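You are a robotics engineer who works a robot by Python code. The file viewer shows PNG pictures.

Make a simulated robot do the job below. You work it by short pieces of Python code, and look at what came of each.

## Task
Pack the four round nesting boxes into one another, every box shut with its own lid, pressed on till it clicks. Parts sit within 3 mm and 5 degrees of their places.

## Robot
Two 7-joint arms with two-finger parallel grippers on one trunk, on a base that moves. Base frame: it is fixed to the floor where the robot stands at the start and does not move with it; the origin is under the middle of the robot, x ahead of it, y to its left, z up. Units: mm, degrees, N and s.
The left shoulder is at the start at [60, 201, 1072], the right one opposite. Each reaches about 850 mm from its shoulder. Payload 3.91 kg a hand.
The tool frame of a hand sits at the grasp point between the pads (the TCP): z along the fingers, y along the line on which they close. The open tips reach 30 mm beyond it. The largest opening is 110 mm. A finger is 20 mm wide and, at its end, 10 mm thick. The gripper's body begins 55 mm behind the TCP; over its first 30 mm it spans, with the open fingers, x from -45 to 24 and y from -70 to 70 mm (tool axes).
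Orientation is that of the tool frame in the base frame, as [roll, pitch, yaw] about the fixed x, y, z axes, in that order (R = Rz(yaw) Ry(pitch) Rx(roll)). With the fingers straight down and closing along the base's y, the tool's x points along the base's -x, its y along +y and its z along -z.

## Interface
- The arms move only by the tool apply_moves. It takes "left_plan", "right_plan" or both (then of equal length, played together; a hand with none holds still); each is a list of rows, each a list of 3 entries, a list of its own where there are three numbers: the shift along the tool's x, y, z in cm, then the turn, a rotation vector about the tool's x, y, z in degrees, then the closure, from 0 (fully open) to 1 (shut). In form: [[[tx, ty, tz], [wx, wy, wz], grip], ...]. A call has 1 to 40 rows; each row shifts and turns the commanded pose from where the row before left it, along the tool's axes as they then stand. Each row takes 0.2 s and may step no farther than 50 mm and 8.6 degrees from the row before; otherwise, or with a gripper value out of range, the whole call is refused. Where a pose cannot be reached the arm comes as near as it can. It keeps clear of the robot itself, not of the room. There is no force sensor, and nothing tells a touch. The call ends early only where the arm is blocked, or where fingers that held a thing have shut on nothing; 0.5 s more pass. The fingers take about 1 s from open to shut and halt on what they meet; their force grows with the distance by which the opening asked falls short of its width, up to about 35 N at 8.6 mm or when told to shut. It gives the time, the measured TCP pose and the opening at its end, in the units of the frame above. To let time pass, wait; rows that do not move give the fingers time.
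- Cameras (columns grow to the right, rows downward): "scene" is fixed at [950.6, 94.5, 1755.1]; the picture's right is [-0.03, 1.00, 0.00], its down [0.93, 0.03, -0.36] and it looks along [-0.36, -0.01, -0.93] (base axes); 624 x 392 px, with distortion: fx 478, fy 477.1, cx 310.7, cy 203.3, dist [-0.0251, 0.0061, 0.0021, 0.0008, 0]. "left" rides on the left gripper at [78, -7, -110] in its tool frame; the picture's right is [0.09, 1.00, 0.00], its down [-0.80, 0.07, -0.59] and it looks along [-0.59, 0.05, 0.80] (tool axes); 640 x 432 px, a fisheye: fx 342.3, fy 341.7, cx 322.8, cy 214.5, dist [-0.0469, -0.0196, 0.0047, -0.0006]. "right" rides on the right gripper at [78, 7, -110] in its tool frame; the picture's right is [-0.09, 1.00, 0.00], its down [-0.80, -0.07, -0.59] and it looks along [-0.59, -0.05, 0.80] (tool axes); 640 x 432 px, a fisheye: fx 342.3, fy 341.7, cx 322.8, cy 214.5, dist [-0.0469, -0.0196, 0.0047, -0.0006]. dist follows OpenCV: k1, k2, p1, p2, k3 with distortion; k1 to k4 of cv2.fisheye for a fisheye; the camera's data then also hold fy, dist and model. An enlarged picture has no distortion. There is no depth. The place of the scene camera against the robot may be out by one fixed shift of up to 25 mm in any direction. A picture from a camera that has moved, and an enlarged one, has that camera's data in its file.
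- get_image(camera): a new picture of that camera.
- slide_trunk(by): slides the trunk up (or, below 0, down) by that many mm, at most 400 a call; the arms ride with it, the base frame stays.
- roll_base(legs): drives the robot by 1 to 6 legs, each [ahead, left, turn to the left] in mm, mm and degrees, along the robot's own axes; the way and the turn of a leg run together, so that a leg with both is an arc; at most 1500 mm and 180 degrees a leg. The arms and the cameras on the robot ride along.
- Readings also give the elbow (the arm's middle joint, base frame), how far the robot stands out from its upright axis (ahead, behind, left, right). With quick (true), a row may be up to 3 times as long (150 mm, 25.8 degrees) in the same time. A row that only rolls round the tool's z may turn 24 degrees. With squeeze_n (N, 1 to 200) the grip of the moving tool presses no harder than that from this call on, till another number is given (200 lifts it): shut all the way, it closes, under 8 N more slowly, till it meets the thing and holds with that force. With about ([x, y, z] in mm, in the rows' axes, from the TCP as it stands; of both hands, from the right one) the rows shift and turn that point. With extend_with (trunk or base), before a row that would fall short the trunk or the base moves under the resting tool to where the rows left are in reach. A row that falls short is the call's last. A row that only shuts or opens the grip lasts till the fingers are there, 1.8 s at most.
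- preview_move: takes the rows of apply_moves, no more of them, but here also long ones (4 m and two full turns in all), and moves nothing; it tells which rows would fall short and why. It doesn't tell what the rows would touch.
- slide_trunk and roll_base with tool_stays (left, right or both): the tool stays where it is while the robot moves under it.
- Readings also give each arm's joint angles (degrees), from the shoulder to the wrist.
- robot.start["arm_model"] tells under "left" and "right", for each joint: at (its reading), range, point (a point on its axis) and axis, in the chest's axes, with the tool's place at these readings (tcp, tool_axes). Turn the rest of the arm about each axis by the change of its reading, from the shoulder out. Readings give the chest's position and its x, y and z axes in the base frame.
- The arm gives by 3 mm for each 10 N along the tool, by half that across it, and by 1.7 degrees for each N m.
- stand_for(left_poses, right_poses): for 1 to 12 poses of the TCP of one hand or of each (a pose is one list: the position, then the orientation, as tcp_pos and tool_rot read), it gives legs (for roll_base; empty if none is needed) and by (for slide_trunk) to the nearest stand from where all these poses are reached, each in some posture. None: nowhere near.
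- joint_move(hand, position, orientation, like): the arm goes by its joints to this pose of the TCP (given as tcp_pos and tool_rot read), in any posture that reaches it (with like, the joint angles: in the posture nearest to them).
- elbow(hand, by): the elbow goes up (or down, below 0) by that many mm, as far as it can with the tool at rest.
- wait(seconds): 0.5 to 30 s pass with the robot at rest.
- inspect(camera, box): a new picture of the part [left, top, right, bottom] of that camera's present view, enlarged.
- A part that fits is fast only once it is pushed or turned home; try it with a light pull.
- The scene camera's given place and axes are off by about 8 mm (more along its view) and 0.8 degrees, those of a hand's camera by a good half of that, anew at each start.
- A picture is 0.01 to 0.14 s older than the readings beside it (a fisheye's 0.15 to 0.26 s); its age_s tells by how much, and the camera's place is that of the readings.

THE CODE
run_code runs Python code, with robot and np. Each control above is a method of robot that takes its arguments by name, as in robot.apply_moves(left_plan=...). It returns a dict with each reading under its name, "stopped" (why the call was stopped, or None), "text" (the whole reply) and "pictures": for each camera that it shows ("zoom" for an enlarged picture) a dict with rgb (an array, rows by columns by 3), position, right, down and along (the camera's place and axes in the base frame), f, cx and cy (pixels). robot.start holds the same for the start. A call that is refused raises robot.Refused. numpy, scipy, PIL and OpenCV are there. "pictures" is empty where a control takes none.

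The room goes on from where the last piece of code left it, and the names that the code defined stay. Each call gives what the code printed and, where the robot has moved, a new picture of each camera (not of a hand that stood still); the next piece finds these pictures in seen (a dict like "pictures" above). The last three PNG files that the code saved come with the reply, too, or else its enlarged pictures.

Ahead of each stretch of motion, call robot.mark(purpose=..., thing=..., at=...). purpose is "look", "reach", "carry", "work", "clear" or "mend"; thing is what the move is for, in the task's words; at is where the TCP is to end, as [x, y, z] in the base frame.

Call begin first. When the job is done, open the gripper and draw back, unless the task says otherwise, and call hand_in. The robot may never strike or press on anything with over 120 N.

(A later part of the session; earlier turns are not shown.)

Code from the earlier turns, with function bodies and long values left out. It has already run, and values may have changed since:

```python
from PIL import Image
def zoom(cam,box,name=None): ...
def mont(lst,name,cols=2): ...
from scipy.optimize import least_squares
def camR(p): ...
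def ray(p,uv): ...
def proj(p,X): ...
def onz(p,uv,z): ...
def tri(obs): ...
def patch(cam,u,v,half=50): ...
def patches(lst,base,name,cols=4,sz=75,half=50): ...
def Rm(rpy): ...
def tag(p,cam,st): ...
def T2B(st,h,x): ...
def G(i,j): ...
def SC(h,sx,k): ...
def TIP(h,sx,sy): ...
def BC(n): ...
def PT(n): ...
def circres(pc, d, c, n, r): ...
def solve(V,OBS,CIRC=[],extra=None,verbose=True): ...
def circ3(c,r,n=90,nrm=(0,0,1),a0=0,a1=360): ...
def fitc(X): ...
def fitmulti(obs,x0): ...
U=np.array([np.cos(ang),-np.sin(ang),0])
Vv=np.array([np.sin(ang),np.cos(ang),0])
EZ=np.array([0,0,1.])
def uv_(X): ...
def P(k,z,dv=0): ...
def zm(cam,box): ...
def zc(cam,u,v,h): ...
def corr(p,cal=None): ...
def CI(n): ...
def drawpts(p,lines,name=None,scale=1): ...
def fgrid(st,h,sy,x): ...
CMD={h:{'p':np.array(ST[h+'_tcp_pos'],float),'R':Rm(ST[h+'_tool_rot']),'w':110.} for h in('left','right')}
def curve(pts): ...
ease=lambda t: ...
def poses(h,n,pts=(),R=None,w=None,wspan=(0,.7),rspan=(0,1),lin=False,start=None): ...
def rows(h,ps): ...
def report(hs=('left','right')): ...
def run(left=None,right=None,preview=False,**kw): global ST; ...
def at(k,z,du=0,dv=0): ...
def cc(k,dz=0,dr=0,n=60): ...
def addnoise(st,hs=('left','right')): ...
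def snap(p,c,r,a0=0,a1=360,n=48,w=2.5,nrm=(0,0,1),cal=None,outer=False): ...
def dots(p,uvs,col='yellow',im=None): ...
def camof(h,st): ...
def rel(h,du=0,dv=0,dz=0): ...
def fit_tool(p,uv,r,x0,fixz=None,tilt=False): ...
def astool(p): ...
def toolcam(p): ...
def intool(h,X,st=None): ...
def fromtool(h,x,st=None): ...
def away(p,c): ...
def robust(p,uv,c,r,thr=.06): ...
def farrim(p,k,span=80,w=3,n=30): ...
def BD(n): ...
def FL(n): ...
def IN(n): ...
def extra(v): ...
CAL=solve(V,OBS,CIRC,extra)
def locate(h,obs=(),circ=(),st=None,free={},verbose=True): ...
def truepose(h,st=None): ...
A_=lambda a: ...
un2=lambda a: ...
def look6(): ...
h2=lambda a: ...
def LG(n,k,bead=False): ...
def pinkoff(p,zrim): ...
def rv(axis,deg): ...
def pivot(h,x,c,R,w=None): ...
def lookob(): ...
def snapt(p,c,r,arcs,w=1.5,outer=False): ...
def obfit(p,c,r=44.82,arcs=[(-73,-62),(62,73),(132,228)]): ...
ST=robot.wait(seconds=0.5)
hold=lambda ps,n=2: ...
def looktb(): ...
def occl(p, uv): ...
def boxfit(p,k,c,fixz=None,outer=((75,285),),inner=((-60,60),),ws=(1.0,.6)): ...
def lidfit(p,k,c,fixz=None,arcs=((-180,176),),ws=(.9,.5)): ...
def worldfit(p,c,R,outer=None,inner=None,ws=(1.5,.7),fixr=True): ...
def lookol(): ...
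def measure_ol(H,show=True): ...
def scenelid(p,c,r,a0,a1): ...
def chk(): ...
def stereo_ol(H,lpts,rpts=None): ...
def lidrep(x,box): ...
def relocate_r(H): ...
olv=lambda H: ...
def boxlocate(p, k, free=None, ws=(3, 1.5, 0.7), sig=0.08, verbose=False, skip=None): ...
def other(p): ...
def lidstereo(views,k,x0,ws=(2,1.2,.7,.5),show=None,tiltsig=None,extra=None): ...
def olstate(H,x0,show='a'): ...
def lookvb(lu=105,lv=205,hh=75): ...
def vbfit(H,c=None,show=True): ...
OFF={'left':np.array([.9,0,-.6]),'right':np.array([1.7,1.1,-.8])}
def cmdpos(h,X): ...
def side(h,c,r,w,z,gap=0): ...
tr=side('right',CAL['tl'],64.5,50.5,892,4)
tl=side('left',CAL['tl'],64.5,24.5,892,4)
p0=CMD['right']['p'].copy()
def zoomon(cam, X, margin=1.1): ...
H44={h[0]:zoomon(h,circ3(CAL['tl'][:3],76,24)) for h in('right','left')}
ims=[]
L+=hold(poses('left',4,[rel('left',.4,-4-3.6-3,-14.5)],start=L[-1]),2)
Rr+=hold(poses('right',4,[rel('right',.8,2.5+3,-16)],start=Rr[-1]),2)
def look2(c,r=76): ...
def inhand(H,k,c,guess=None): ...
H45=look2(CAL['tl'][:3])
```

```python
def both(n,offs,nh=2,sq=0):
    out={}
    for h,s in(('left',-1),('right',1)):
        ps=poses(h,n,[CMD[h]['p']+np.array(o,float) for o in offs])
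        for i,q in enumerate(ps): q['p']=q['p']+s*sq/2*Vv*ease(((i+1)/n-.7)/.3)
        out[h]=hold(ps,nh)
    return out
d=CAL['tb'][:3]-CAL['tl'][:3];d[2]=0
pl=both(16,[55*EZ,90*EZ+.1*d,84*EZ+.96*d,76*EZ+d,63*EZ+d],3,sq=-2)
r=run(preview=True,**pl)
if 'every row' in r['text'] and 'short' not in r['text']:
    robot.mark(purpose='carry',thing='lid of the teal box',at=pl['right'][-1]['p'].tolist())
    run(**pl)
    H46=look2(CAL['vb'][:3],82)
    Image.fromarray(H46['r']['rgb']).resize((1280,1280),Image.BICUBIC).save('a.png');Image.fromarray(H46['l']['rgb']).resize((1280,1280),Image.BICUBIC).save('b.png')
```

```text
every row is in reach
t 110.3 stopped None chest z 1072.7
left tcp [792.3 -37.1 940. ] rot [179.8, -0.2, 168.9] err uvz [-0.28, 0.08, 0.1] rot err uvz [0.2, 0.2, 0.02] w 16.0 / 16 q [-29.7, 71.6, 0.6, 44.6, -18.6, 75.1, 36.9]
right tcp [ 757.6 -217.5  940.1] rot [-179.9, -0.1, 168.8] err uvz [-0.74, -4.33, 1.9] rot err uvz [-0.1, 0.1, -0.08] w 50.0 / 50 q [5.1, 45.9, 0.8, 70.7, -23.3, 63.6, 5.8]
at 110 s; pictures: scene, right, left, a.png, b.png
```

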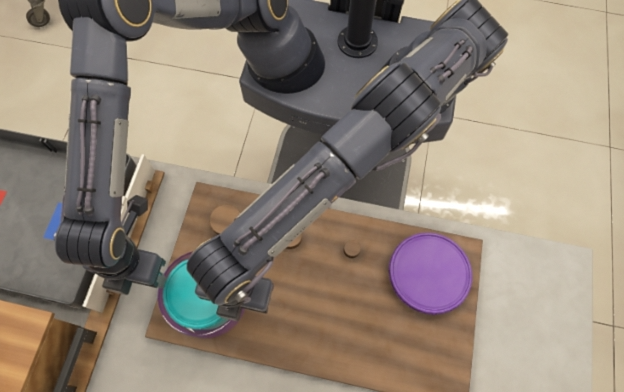

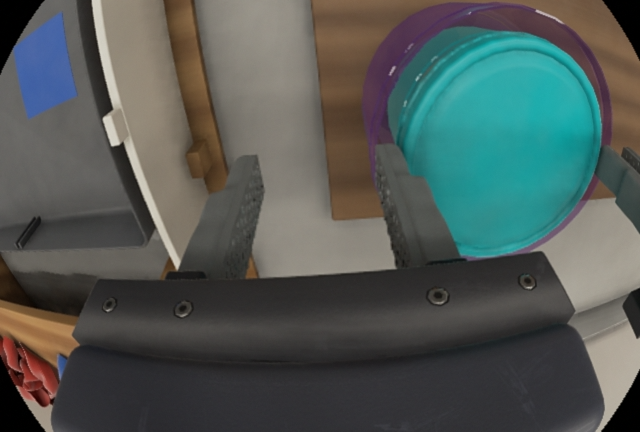

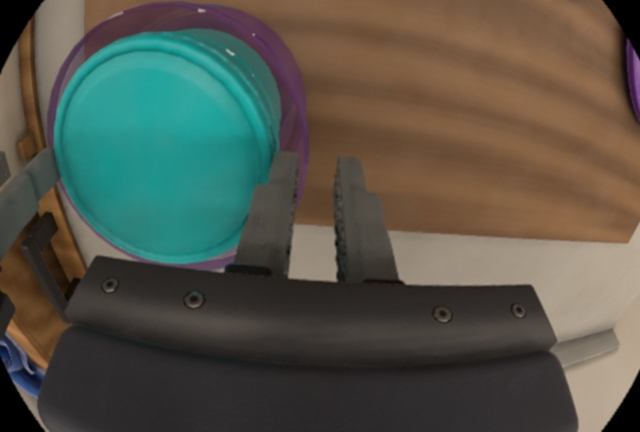

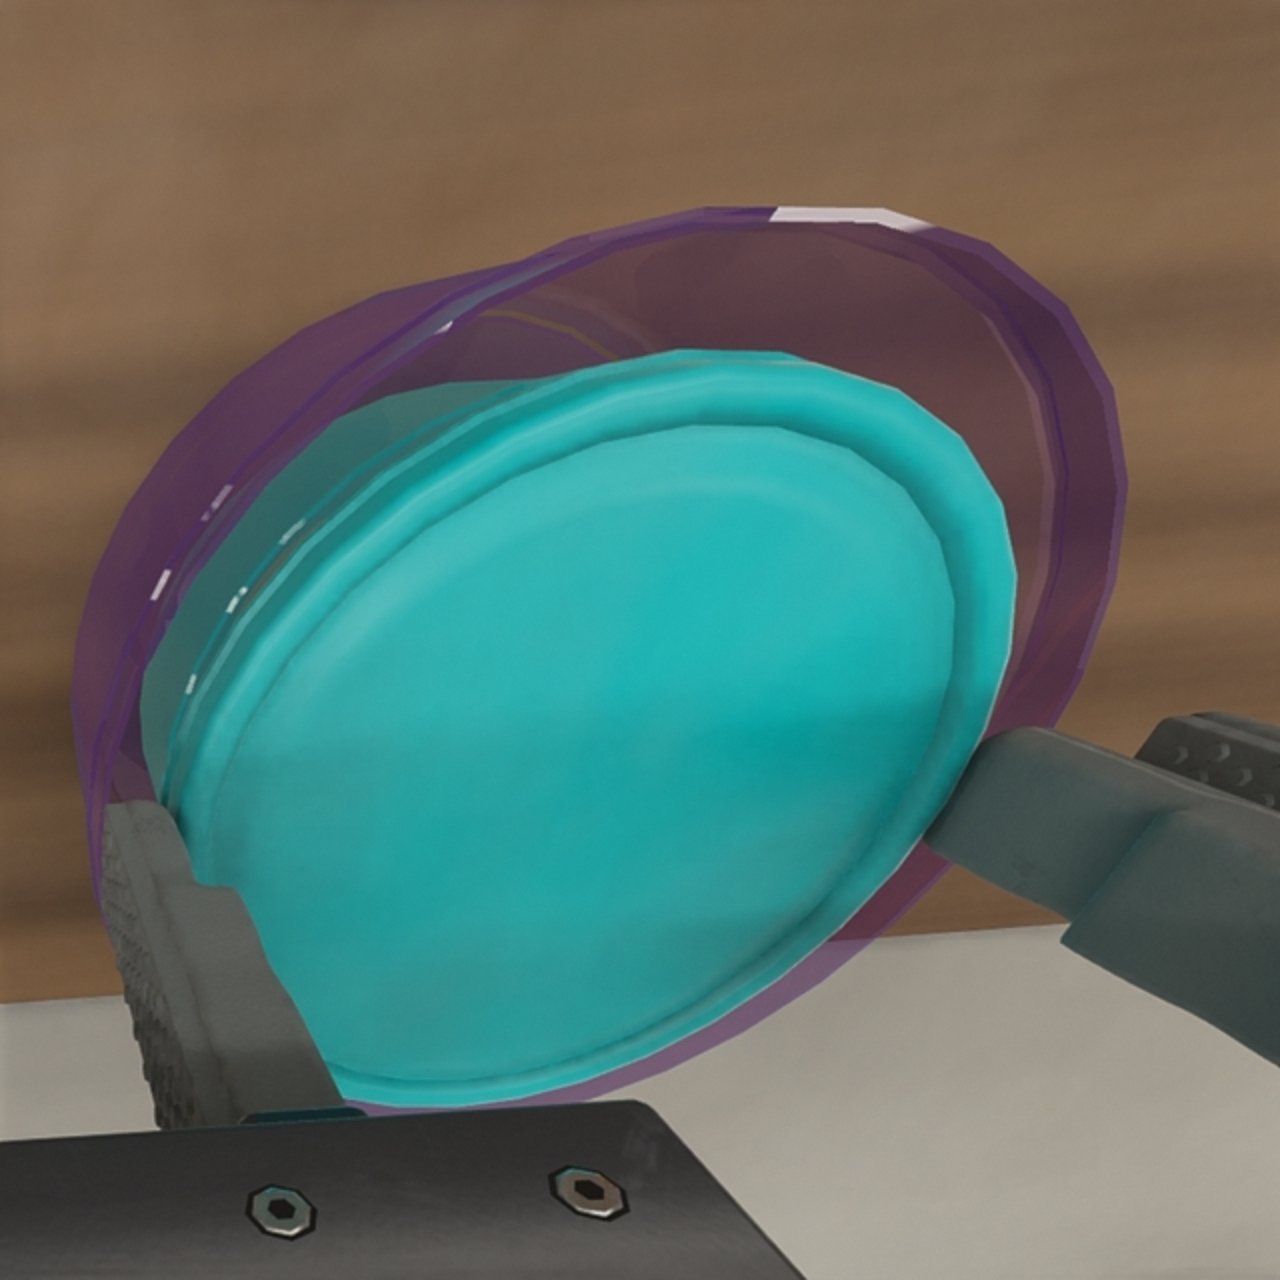

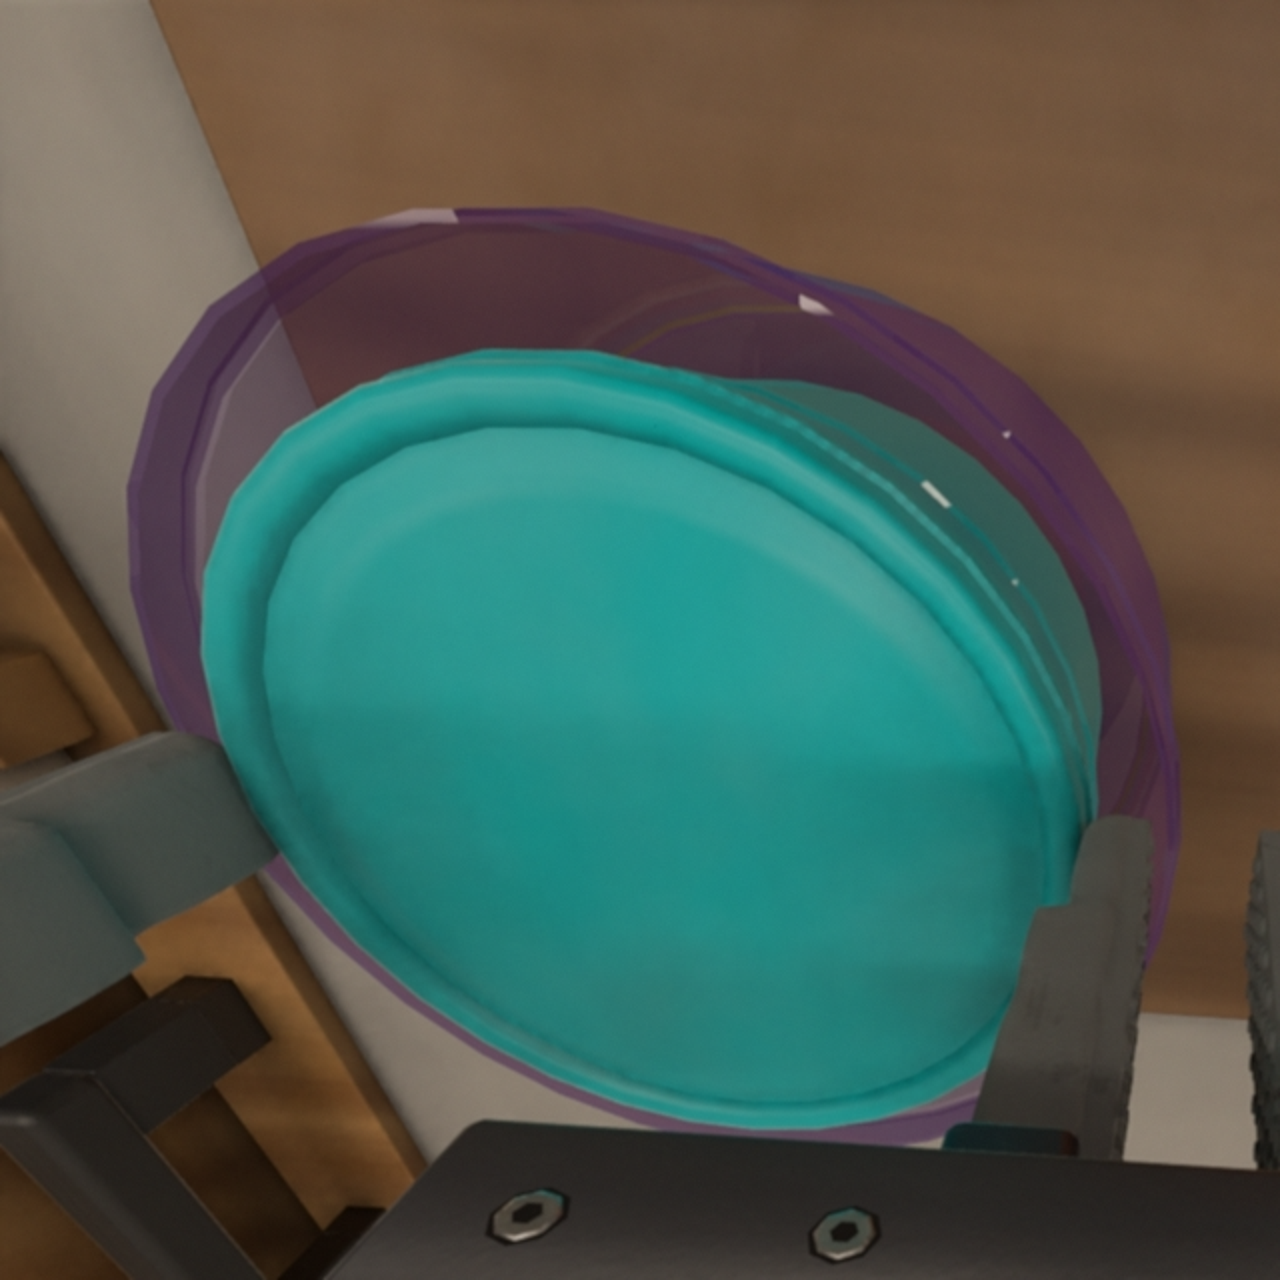

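```python
def rimlocate(p,k,span=105,ws=(3,1.5,.7,.5),sig=.08):
    h=p['cam'];kk='n_%s_%.1f'%(h,p['st']['t']);CAL[kk]=np.zeros(6);c=CAL[k][:3];R=CAL[k][3];a=away(p,c);sk=other(p);sg=np.array([1,1,1,.1,.1,.1])
    for w in ws:
        uv=snap(p,c,R,a-span,a+span,100,w,outer=True);uv=uv[~occl(p,uv)];uv=uv[~sk(uv)];d=ray(p,uv)@camR(p).T
        def res(x):
            v=dict(CAL);v[kk]=x;q=corr(p,v);return np.r_[x/sg,circres(q,d@camR(q),c,EZ,R)/sig]
        s=least_squares(res,CAL[kk],loss='cauchy',f_scale=1.5);CAL[kk]=s.x
    print(kk,np.round(s.x,2).tolist(),round(float(np.median(np.abs(s.fun))),2),truepose(h,p['st']));return uv
def tlstate(H,x0,show='a'):
    us=[rimlocate(H[c],'vb') for c in 'rl']
    x,e=lidstereo([H['r'],H['l']],'tl',x0,ws=(3,2,1.2,.7,.5),show=show,extra=us);print(e,end=' ');lidrep(x,CAL['tb'][:3]);return x
x46=tlstate(H46,np.r_[CAL['tb'][:2],912,0,0])
H46['s']=zc('scene',202,296,48);Image.fromarray(H46['s']['rgb']).resize((1248,776),Image.BICUBIC).save('b.png')
# the same fit on the lid at rest on its peg, for the bias in tilt
x,e=lidstereo([H44['r'],H44['l']],'tl',np.r_[CAL['tl'][:3],0,0]);print(e);lidrep(x,CAL['tl'][:3])
```

```text
n_right_110.3 [-0.96, -0.36, -0.78, 0.03, 0.02, 0.02] 0.37 ([783.34, -67.21, 940.17], [-0.18, -0.11, -0.11])
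n_left_110.3 [1.19, 0.07, 0.07, 0.03, -0.03, -0.01] 0.26 ([784.23, 117.8, 939.44], [0.28, 0.18, -0.0])
0.164 groove-rim uvz [0.85, -1.27, 15.77] skirt foot [1.08, -1.48, 8.27] low side (deg uv) [-1.73, 1.67]
0.173
groove-rim uvz [1.0, 0.41, 0.18] skirt foot [1.06, 0.48, -7.32] low side (deg uv) [-0.43, -0.52]
at 110 s; pictures: a.png, b.png
```

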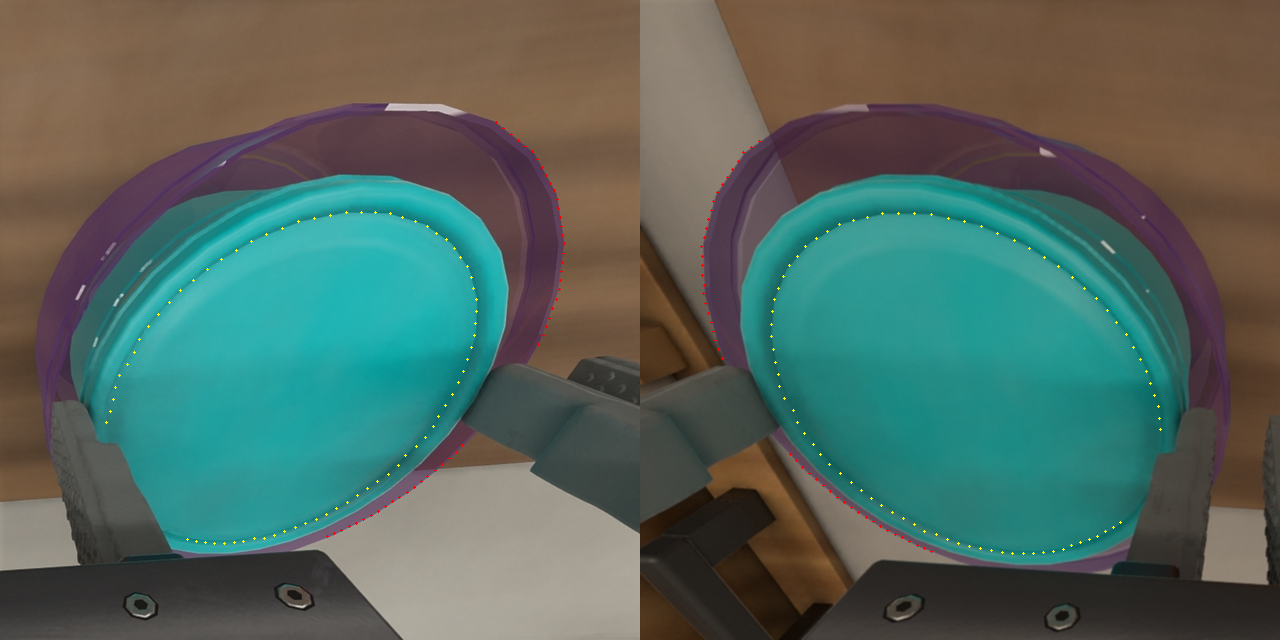

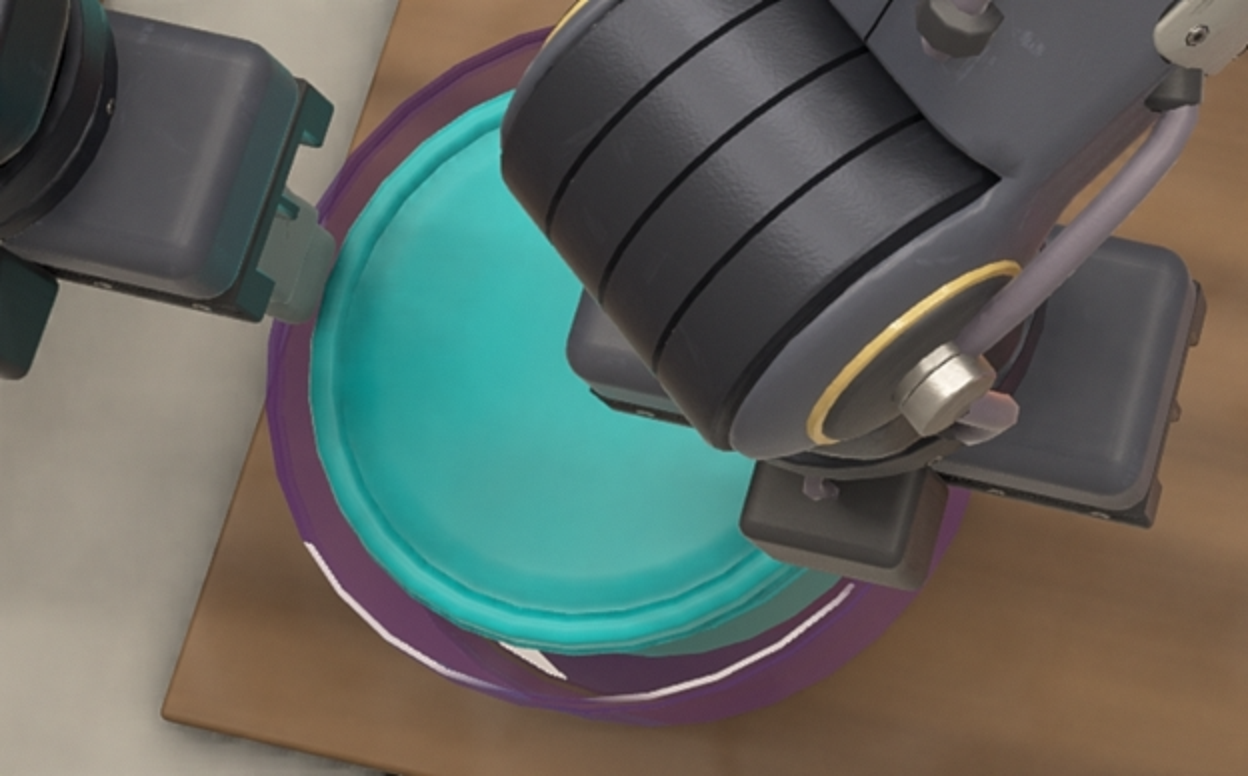

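```python
nn=lambda x:np.array([np.radians(x[3]),np.radians(x[4]),1])/np.linalg.norm([np.radians(x[3]),np.radians(x[4]),1])
def silspan(p,c,R):
    D=np.linalg.norm(corr(p)['position'][:2]-c[:2]);return 178 if D<R-8 else 180-np.degrees(np.arccos((R-9)/D))
def tlstate(H,x0,show='a',k='tl',box='vb',ref=None):
    ps=[H['r'],H['l']];ks=['n_%s_%.1f'%(p['cam'],p['st']['t']) for p in ps];c=CAL[box][:3];R=CAL[box][3];sk=[other(p) for p in ps]
    for kk in ks: CAL[kk]=np.zeros(6)
    x=np.r_[np.zeros(12),x0];sg=np.array([1,1,1,.1,.1,.1]*2)
    for w in(3,2,1.2,.7,.5):
        D=[]
        for p,o in zip(ps,sk):
            a=away(p,c);sp=silspan(p,c,R);good=lambda uv:uv[~(occl(p,uv)|o(uv))]
            u1=good(snap(p,c,R,a-sp,a+sp,110,w,outer=True));u2=good(snap(p,x[12:15],CAL[k][3],0,356,90,w,nrm=nn(x[12:])))
            D.append((u1,u2,ray(p,u1)@camR(p).T,ray(p,u2)@camR(p).T))
        def res(x):
            v=dict(CAL);v[ks[0]]=x[:6];v[ks[1]]=x[6:12];r=[x[:12]/sg*1.5]
            for p,dd in zip(ps,D):
                q=corr(p,v);Rq=camR(q);r+=[circres(q,dd[2]@Rq,c,EZ,R)/.08,circres(q,dd[3]@Rq,x[12:15],nn(x[12:]),CAL[k][3])/.08]
            return np.concatenate(r)
        s=least_squares(res,x,loss='cauchy',f_scale=1.5);x=s.x;CAL[ks[0]]=x[:6].copy();CAL[ks[1]]=x[6:12].copy()
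    print(round(float(np.median(np.abs(s.fun))),2),np.round(x[:12],1),'R',truepose('right',ps[0]['st']),'L',truepose('left',ps[1]['st']))
    lidrep(x[12:],CAL['tb'][:3] if ref is None else ref)
    if show: mont([dots(p,d[1],im=dots(p,d[0],'red')) for p,d in zip(ps,D)],show)
    return x[12:]
x46=tlstate(H46,x46)
def scenetl(p,x,k='tl'):
    cv,_=worldfit(p,CAL['vb'][:3],CAL['vb'][3],85)
    uv=snap(p,x[:3],CAL[k][3],-140,25,60,1.5,nrm=nn(x));q=corr(p);d=ray(q,uv)
    s=least_squares(lambda y:circres(q,d,np.r_[y,x[2]],nn(x),CAL[k][3]),x[:2],loss='cauchy',f_scale=.02)
    print('scene: purple',np.round(uv_(cv-CAL['vb'][:3])[0],2).tolist(),'groove-teal',np.round(uv_(np.r_[s.x,x[2]]-CAL['tb'][:3])[0],2).tolist())
scenetl(H46['s'],x46)
```

```text
0.58 [ 1.5 -2.6  0.4  0.5  0.   0.  -0.2 -0.6  1.4  0.   0.   0. ] R ([783.37, -64.74, 938.56], [-0.24, -0.62, -0.11]) L ([784.67, 116.26, 937.97], [0.21, 0.16, -0.02])
groove-rim uvz [0.97, -1.65, 16.13] skirt foot [1.09, -1.74, 8.63] low side (deg uv) [-0.94, 0.74]
scene: purple [0.11, -0.11, 0.0] groove-teal [2.01, -2.6, 16.13]
at 110 s; pictures: a.png
```

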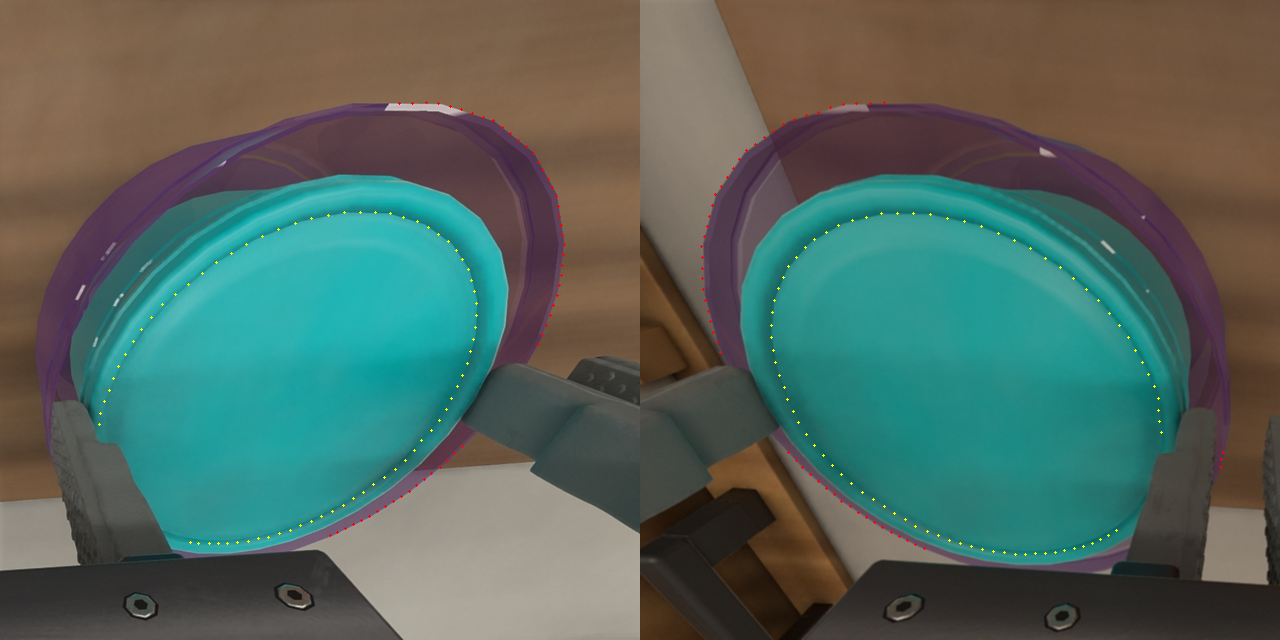

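```python
pl=both(2,[-1.1*U+1.5*Vv-1.6*EZ],3,sq=-1.0)
run(**pl)
H47=look2(CAL['vb'][:3],82);H47['s']=zc('scene',202,296,48)
x47=tlstate(H47,x46+np.r_[-1.1*U+1.5*Vv-1.6*EZ,0,0]);scenetl(H47['s'],x47)
def scenebead(p,x,k='tl'):
    c=x[:3]-6.8*nn(x);r=CAL[k][3]+7.7;uv=snap(p,c,r,-62,28,50,2,nrm=nn(x));q=corr(p);d=ray(q,uv)
    c2=x[:3]-.5*nn(x);uv2=snap(p,c2,CAL[k][3]+6.6,-150,-80,40,2,nrm=nn(x));d2=ray(q,uv2)
    s=least_squares(lambda y:np.r_[circres(q,d,c+np.r_[y,0],nn(x),r),circres(q,d2,c2+np.r_[y,0],nn(x),CAL[k][3]+6.6)],[0,0],loss='cauchy',f_scale=.02)
    print('scene outline: groove-teal',np.round(uv_(x[:3]+np.r_[s.x,0]-CAL['tb'][:3])[0],2).tolist());return np.r_[uv,uv2]
scenebead(H46['s'],x46);u=scenebead(H47['s'],x47)
Image.fromarray(dots(H47['s'],u)).resize((1248,776),Image.BICUBIC).save('b.png')
```

```text
t 111.4 stopped None chest z 1072.7
left tcp [791.1 -34.6 937.1] rot [179.8, -0.2, 168.9] err uvz [-0.84, 0.3, -1.2] rot err uvz [0.2, 0.2, 0.02] w 16.1 / 16 q [-29.6, 71.2, 0.5, 45.7, -18.6, 74.4, 37.0]
right tcp [ 754.7 -215.3  938.8] rot [180.0, -0.1, 168.8] err uvz [-2.91, -3.73, 2.2] rot err uvz [0.0, 0.1, -0.08] w 50.0 / 50 q [5.0, 46.0, 0.8, 71.3, -23.3, 63.0, 6.0]
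0.52 [ 2.7 -3.6  2.   0.9 -0.   0.  -1.  -3.8 -0.   0.5  0.1  0. ] R ([782.03, -62.61, 935.21], [-0.07, -0.85, -0.02]) L ([783.03, 116.98, 935.57], [0.1, -0.39, -0.12])
groove-rim uvz [-0.55, 0.1, 14.08] skirt foot [-0.45, 0.04, 6.58] low side (deg uv) [-0.73, 0.46]
scene: purple [0.01, -0.1, 0.0] groove-teal [0.28, -0.98, 14.08]
scene outline: groove-teal [0.55, -2.07, 16.13]
scene outline: groove-teal [-0.83, -0.36, 14.08]
at 111 s; pictures: scene, a.png, b.png
```

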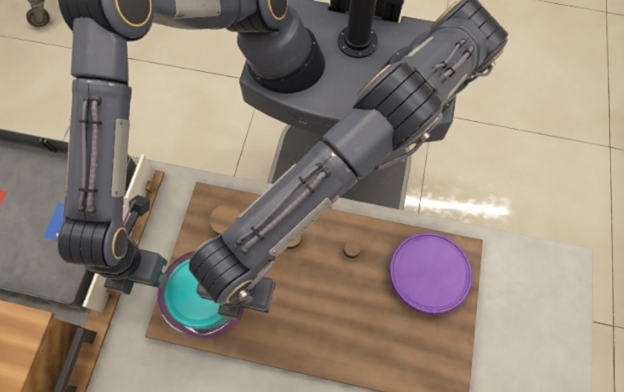

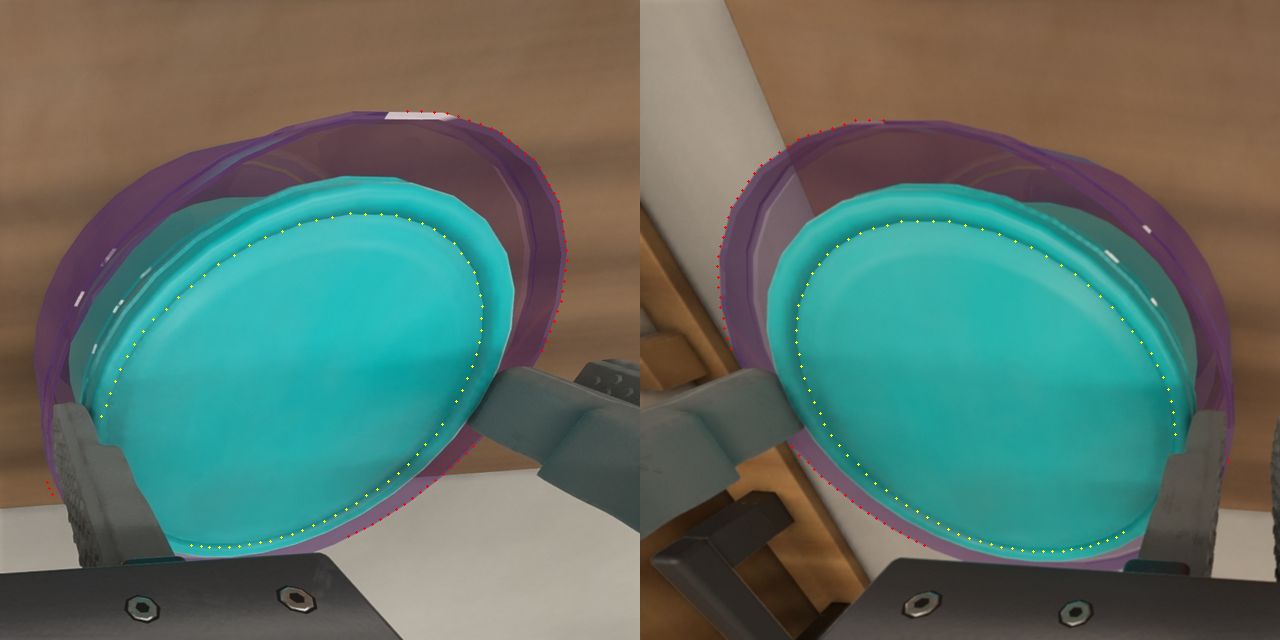

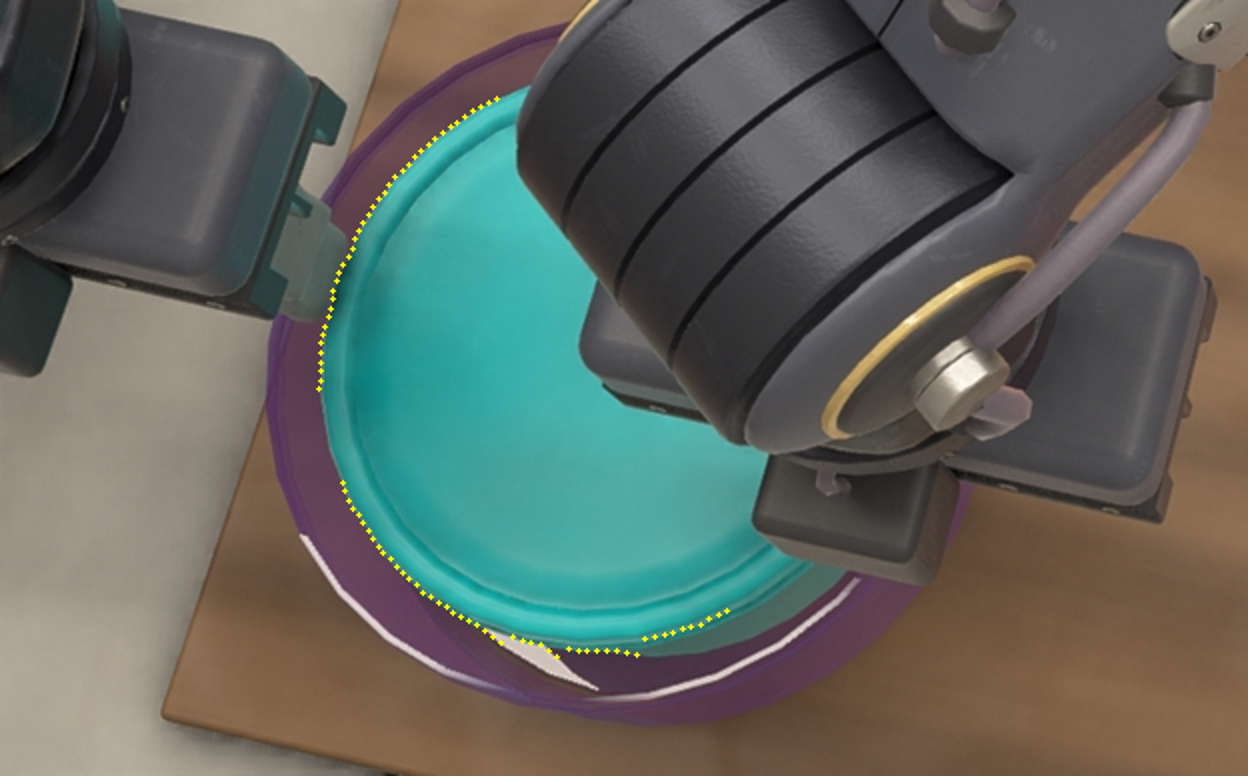

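```python
run(right=hold([dict(CMD['right'],w=20)],1))
H48=look2(CAL['vb'][:3],82);H48['s']=zc('scene',202,296,48)
Image.fromarray(H48['r']['rgb']).resize((1280,1280),Image.BICUBIC).save('b.png');Image.fromarray(H48['l']['rgb']).resize((1280,1280),Image.BICUBIC).save('c.png')
x48=tlstate(H48,np.r_[CAL['tb'][:3]+4.5*EZ,0,0])
```

```text
t 112.6 stopped None chest z 1072.7
right tcp [ 755.3 -213.4  935.8] rot [180.0, -0.1, 168.8] err uvz [-2.69, -1.75, -0.8] rot err uvz [0.0, 0.1, -0.08] w 19.9 / 20 q [4.9, 46.0, 0.8, 71.3, -23.2, 63.1, 6.1]
0.55 [ 1.2 -3.1  0.8  0.7  0.   0.  -1.6 -2.8  0.2  0.5  0.   0. ] R ([782.02, -62.17, 935.85], [-0.06, -0.59, -0.02]) L ([782.73, 116.07, 935.89], [0.08, -0.41, -0.13])
groove-rim uvz [-0.34, -1.92, 6.49] skirt foot [-0.24, -1.54, -1.01] low side (deg uv) [-0.72, -2.9]
at 113 s; pictures: scene, right, b.png, c.png, a.png
```

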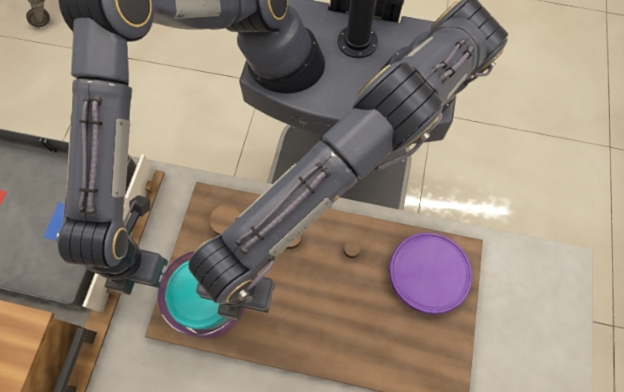

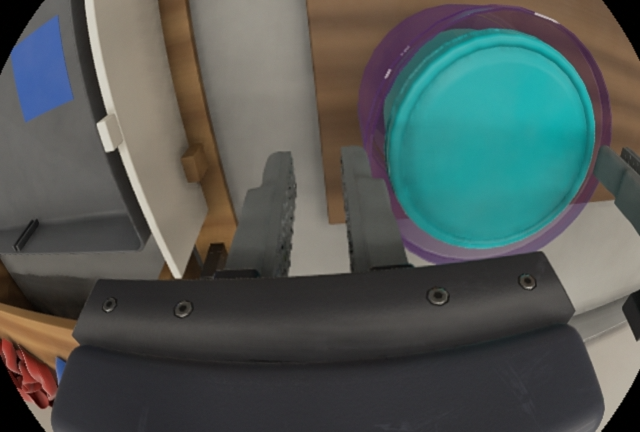

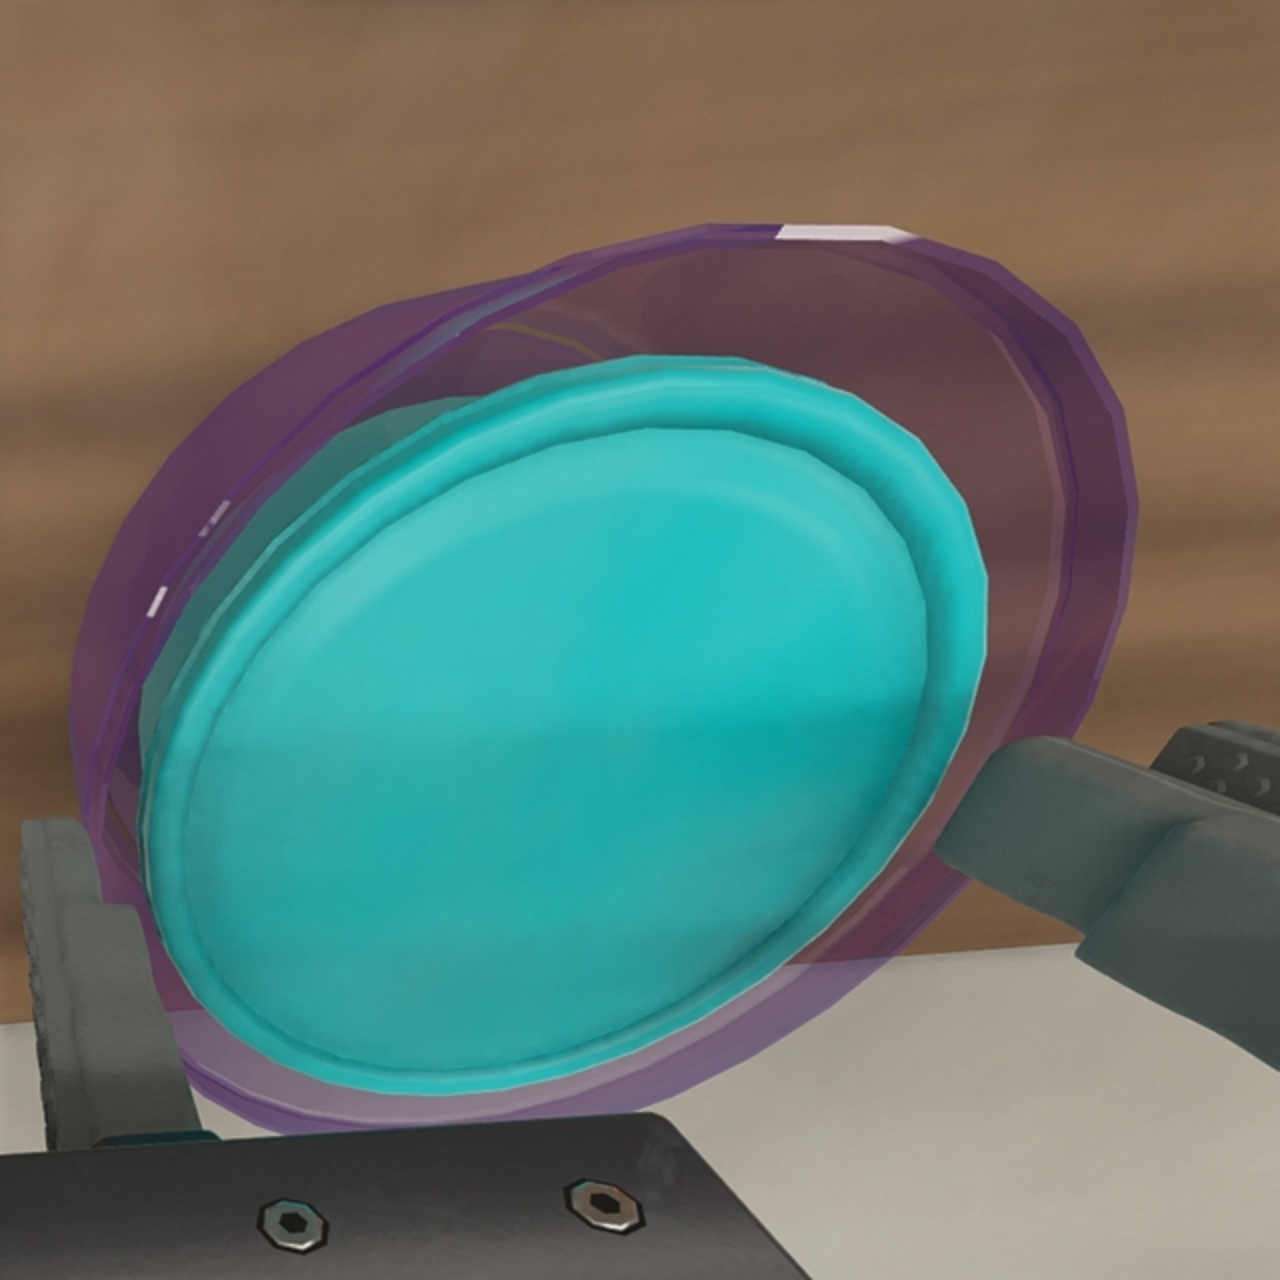

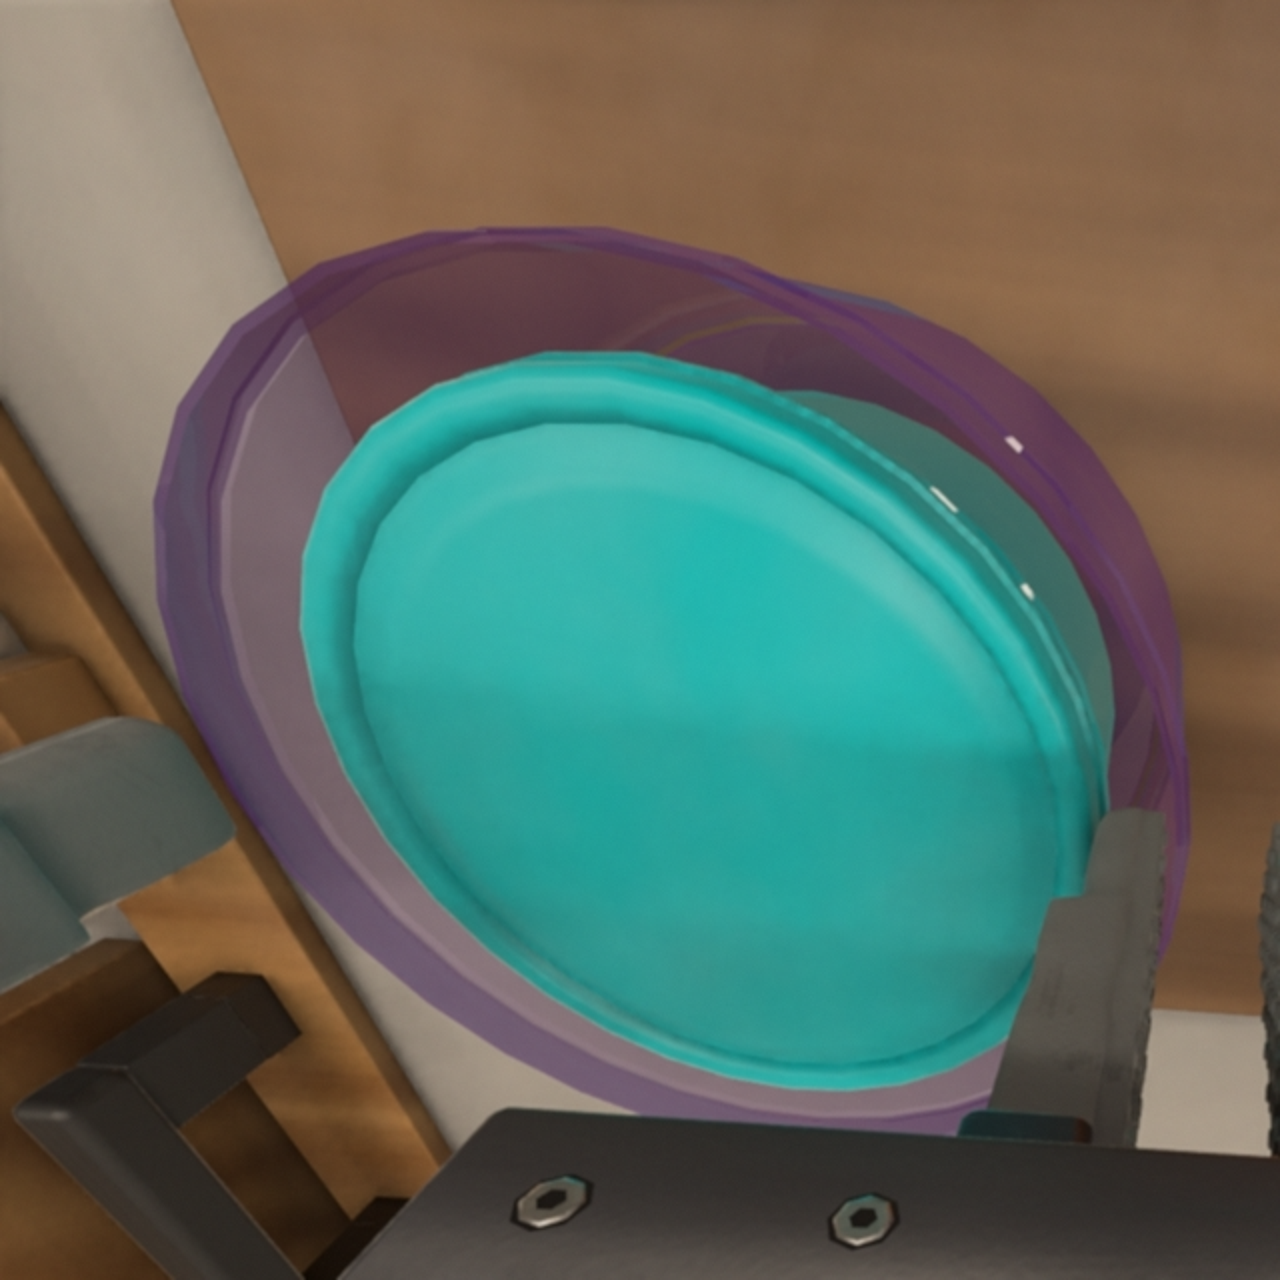

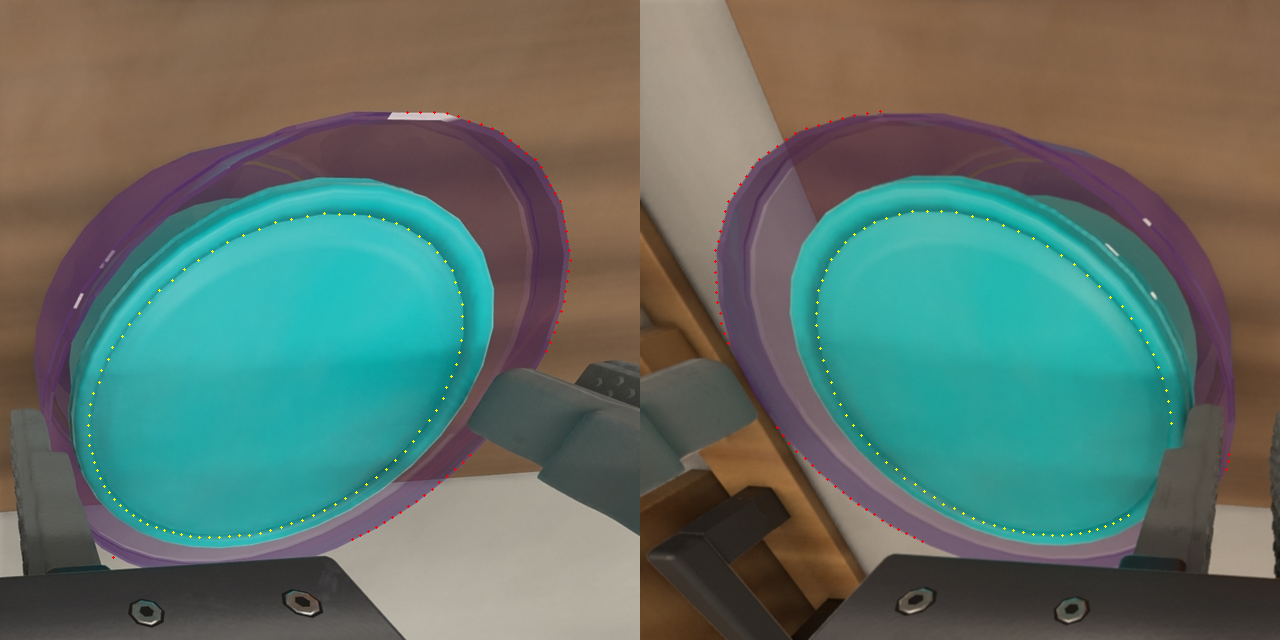

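```python
import inspect as _i
ims=[robot.get_image(camera=c)['pictures'][c]['rgb'] for c in('scene','left','right')]
mont(ims,'a')
```

```text
at 113 s; pictures: a.png
```

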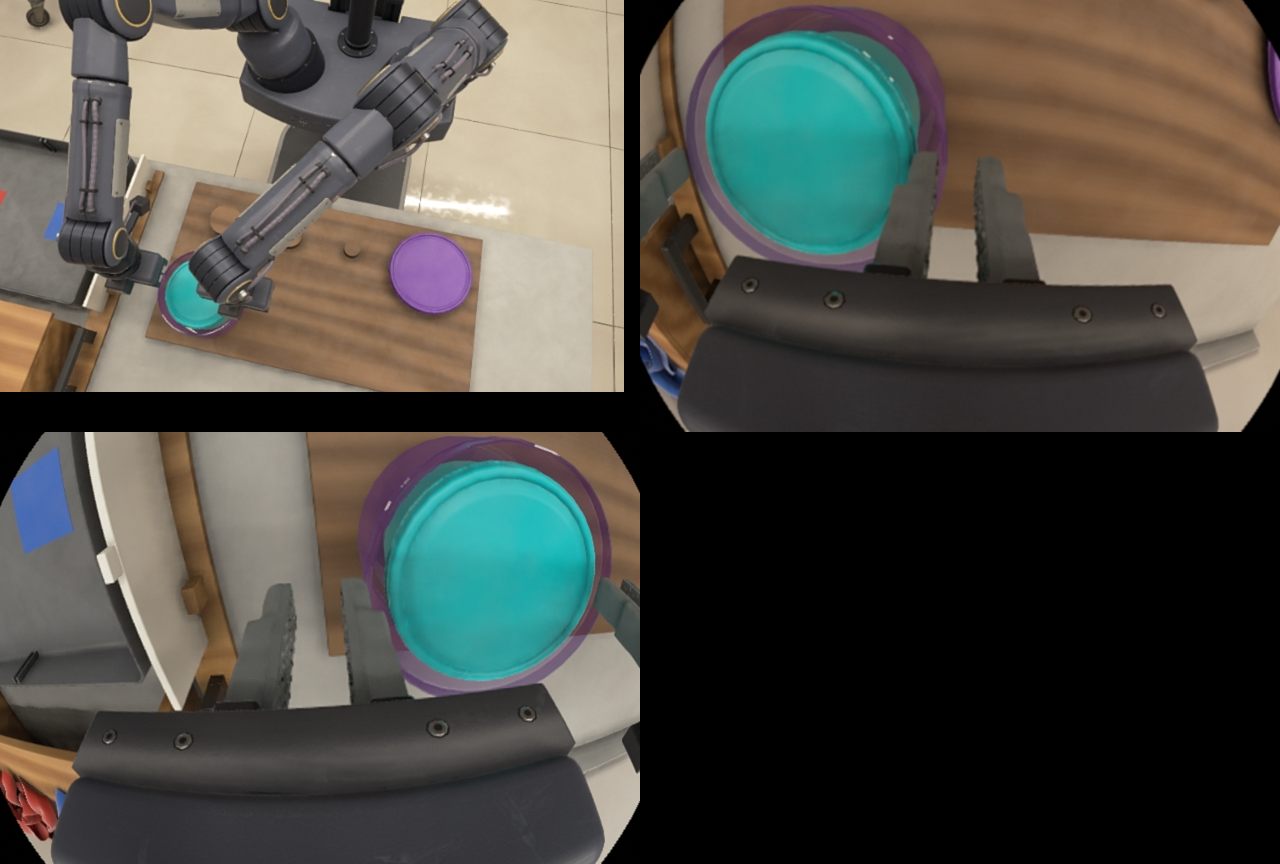

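```python
W=lambda u,v,z:u*U+v*Vv+z*EZ
print(uv_(CAL['tb'][:3]),x48)
gR=cmdpos('right',at('tb',938.5,0,-2.0));gL=W(715,218,985)
pl={'left':hold(poses('left',7,[rel('left',-3,14,16),rel('left',-30,60,38),gL]),3),'right':hold(poses('right',8,[rel('right',0,4,11),rel('right',0,35,16),gR+[0,0,7]-18*Vv,gR],w=16),2)}
for a,b in zip(pl['left'],pl['right']): print(uv_(a['p']),uv_(b['p']))
robot.mark(purpose='reach',thing='teal lid',at=gR.tolist())
run(**pl)
H=lookvb();x49=tlstate(H,x48)
```

```text
[[783.6  35.2 895.7]] [ 774.9 -118.4  902.2   -1.3   -2.7]
[[782.6 122.8 943. ]] [[785.  -60.3 940.1]]
[[777.3 136.4 954.4]] [[785.  -51.9 947.3]]
[[766.  157.5 966.3]] [[785.  -35.6 950.9]]
[[749.2 180.3 975. ]] [[785.  -15.8 950.2]]
[[732.  200.  980.7]] [[785.2   3.7 946.8]]
[[719.5 213.3 984. ]] [[785.2  19.9 942.6]]
[[715. 218. 985.]] [[785.3  30.6 939.1]]
[[715. 218. 985.]] [[785.3  34.3 937.7]]
[[715. 218. 985.]] [[785.3  34.3 937.7]]
[[715. 218. 985.]] [[785.3  34.3 937.7]]
t 114.7 stopped None chest z 1073.5
left tcp [742.   76.2 984.7] rot [-180.0, -0.3, 169.0] err uvz [-1.63, -0.13, -0.3] rot err uvz [-0.0, 0.3, 0.12] w 16.0 / 16 q [-25.4, 47.1, 1.3, 79.0, -20.9, 64.7, 37.4]
right tcp [ 772.8 -119.3  939.2] rot [180.0, -0.2, 168.8] err uvz [-3.96, -2.29, 1.5] rot err uvz [0.0, 0.2, -0.08] w 16.2 / 16 q [-5.0, 48.9, 0.8, 72.5, -23.2, 62.6, 16.8]
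0.58 [-0.9 -1.   1.2  0.4  0.  -0.  -0.3 -0.3 -0.  -0.  -0.1 -0.1] R ([782.16, 31.22, 938.06], [-0.11, -0.31, 0.0]) L ([713.75, 217.92, 984.74], [0.13, 0.22, -0.08])
groove-rim uvz [-0.22, -2.12, 4.93] skirt foot [0.02, -1.78, -2.57] low side (deg uv) [-1.84, -2.57]
at 115 s; pictures: scene, right, left, a.png
```

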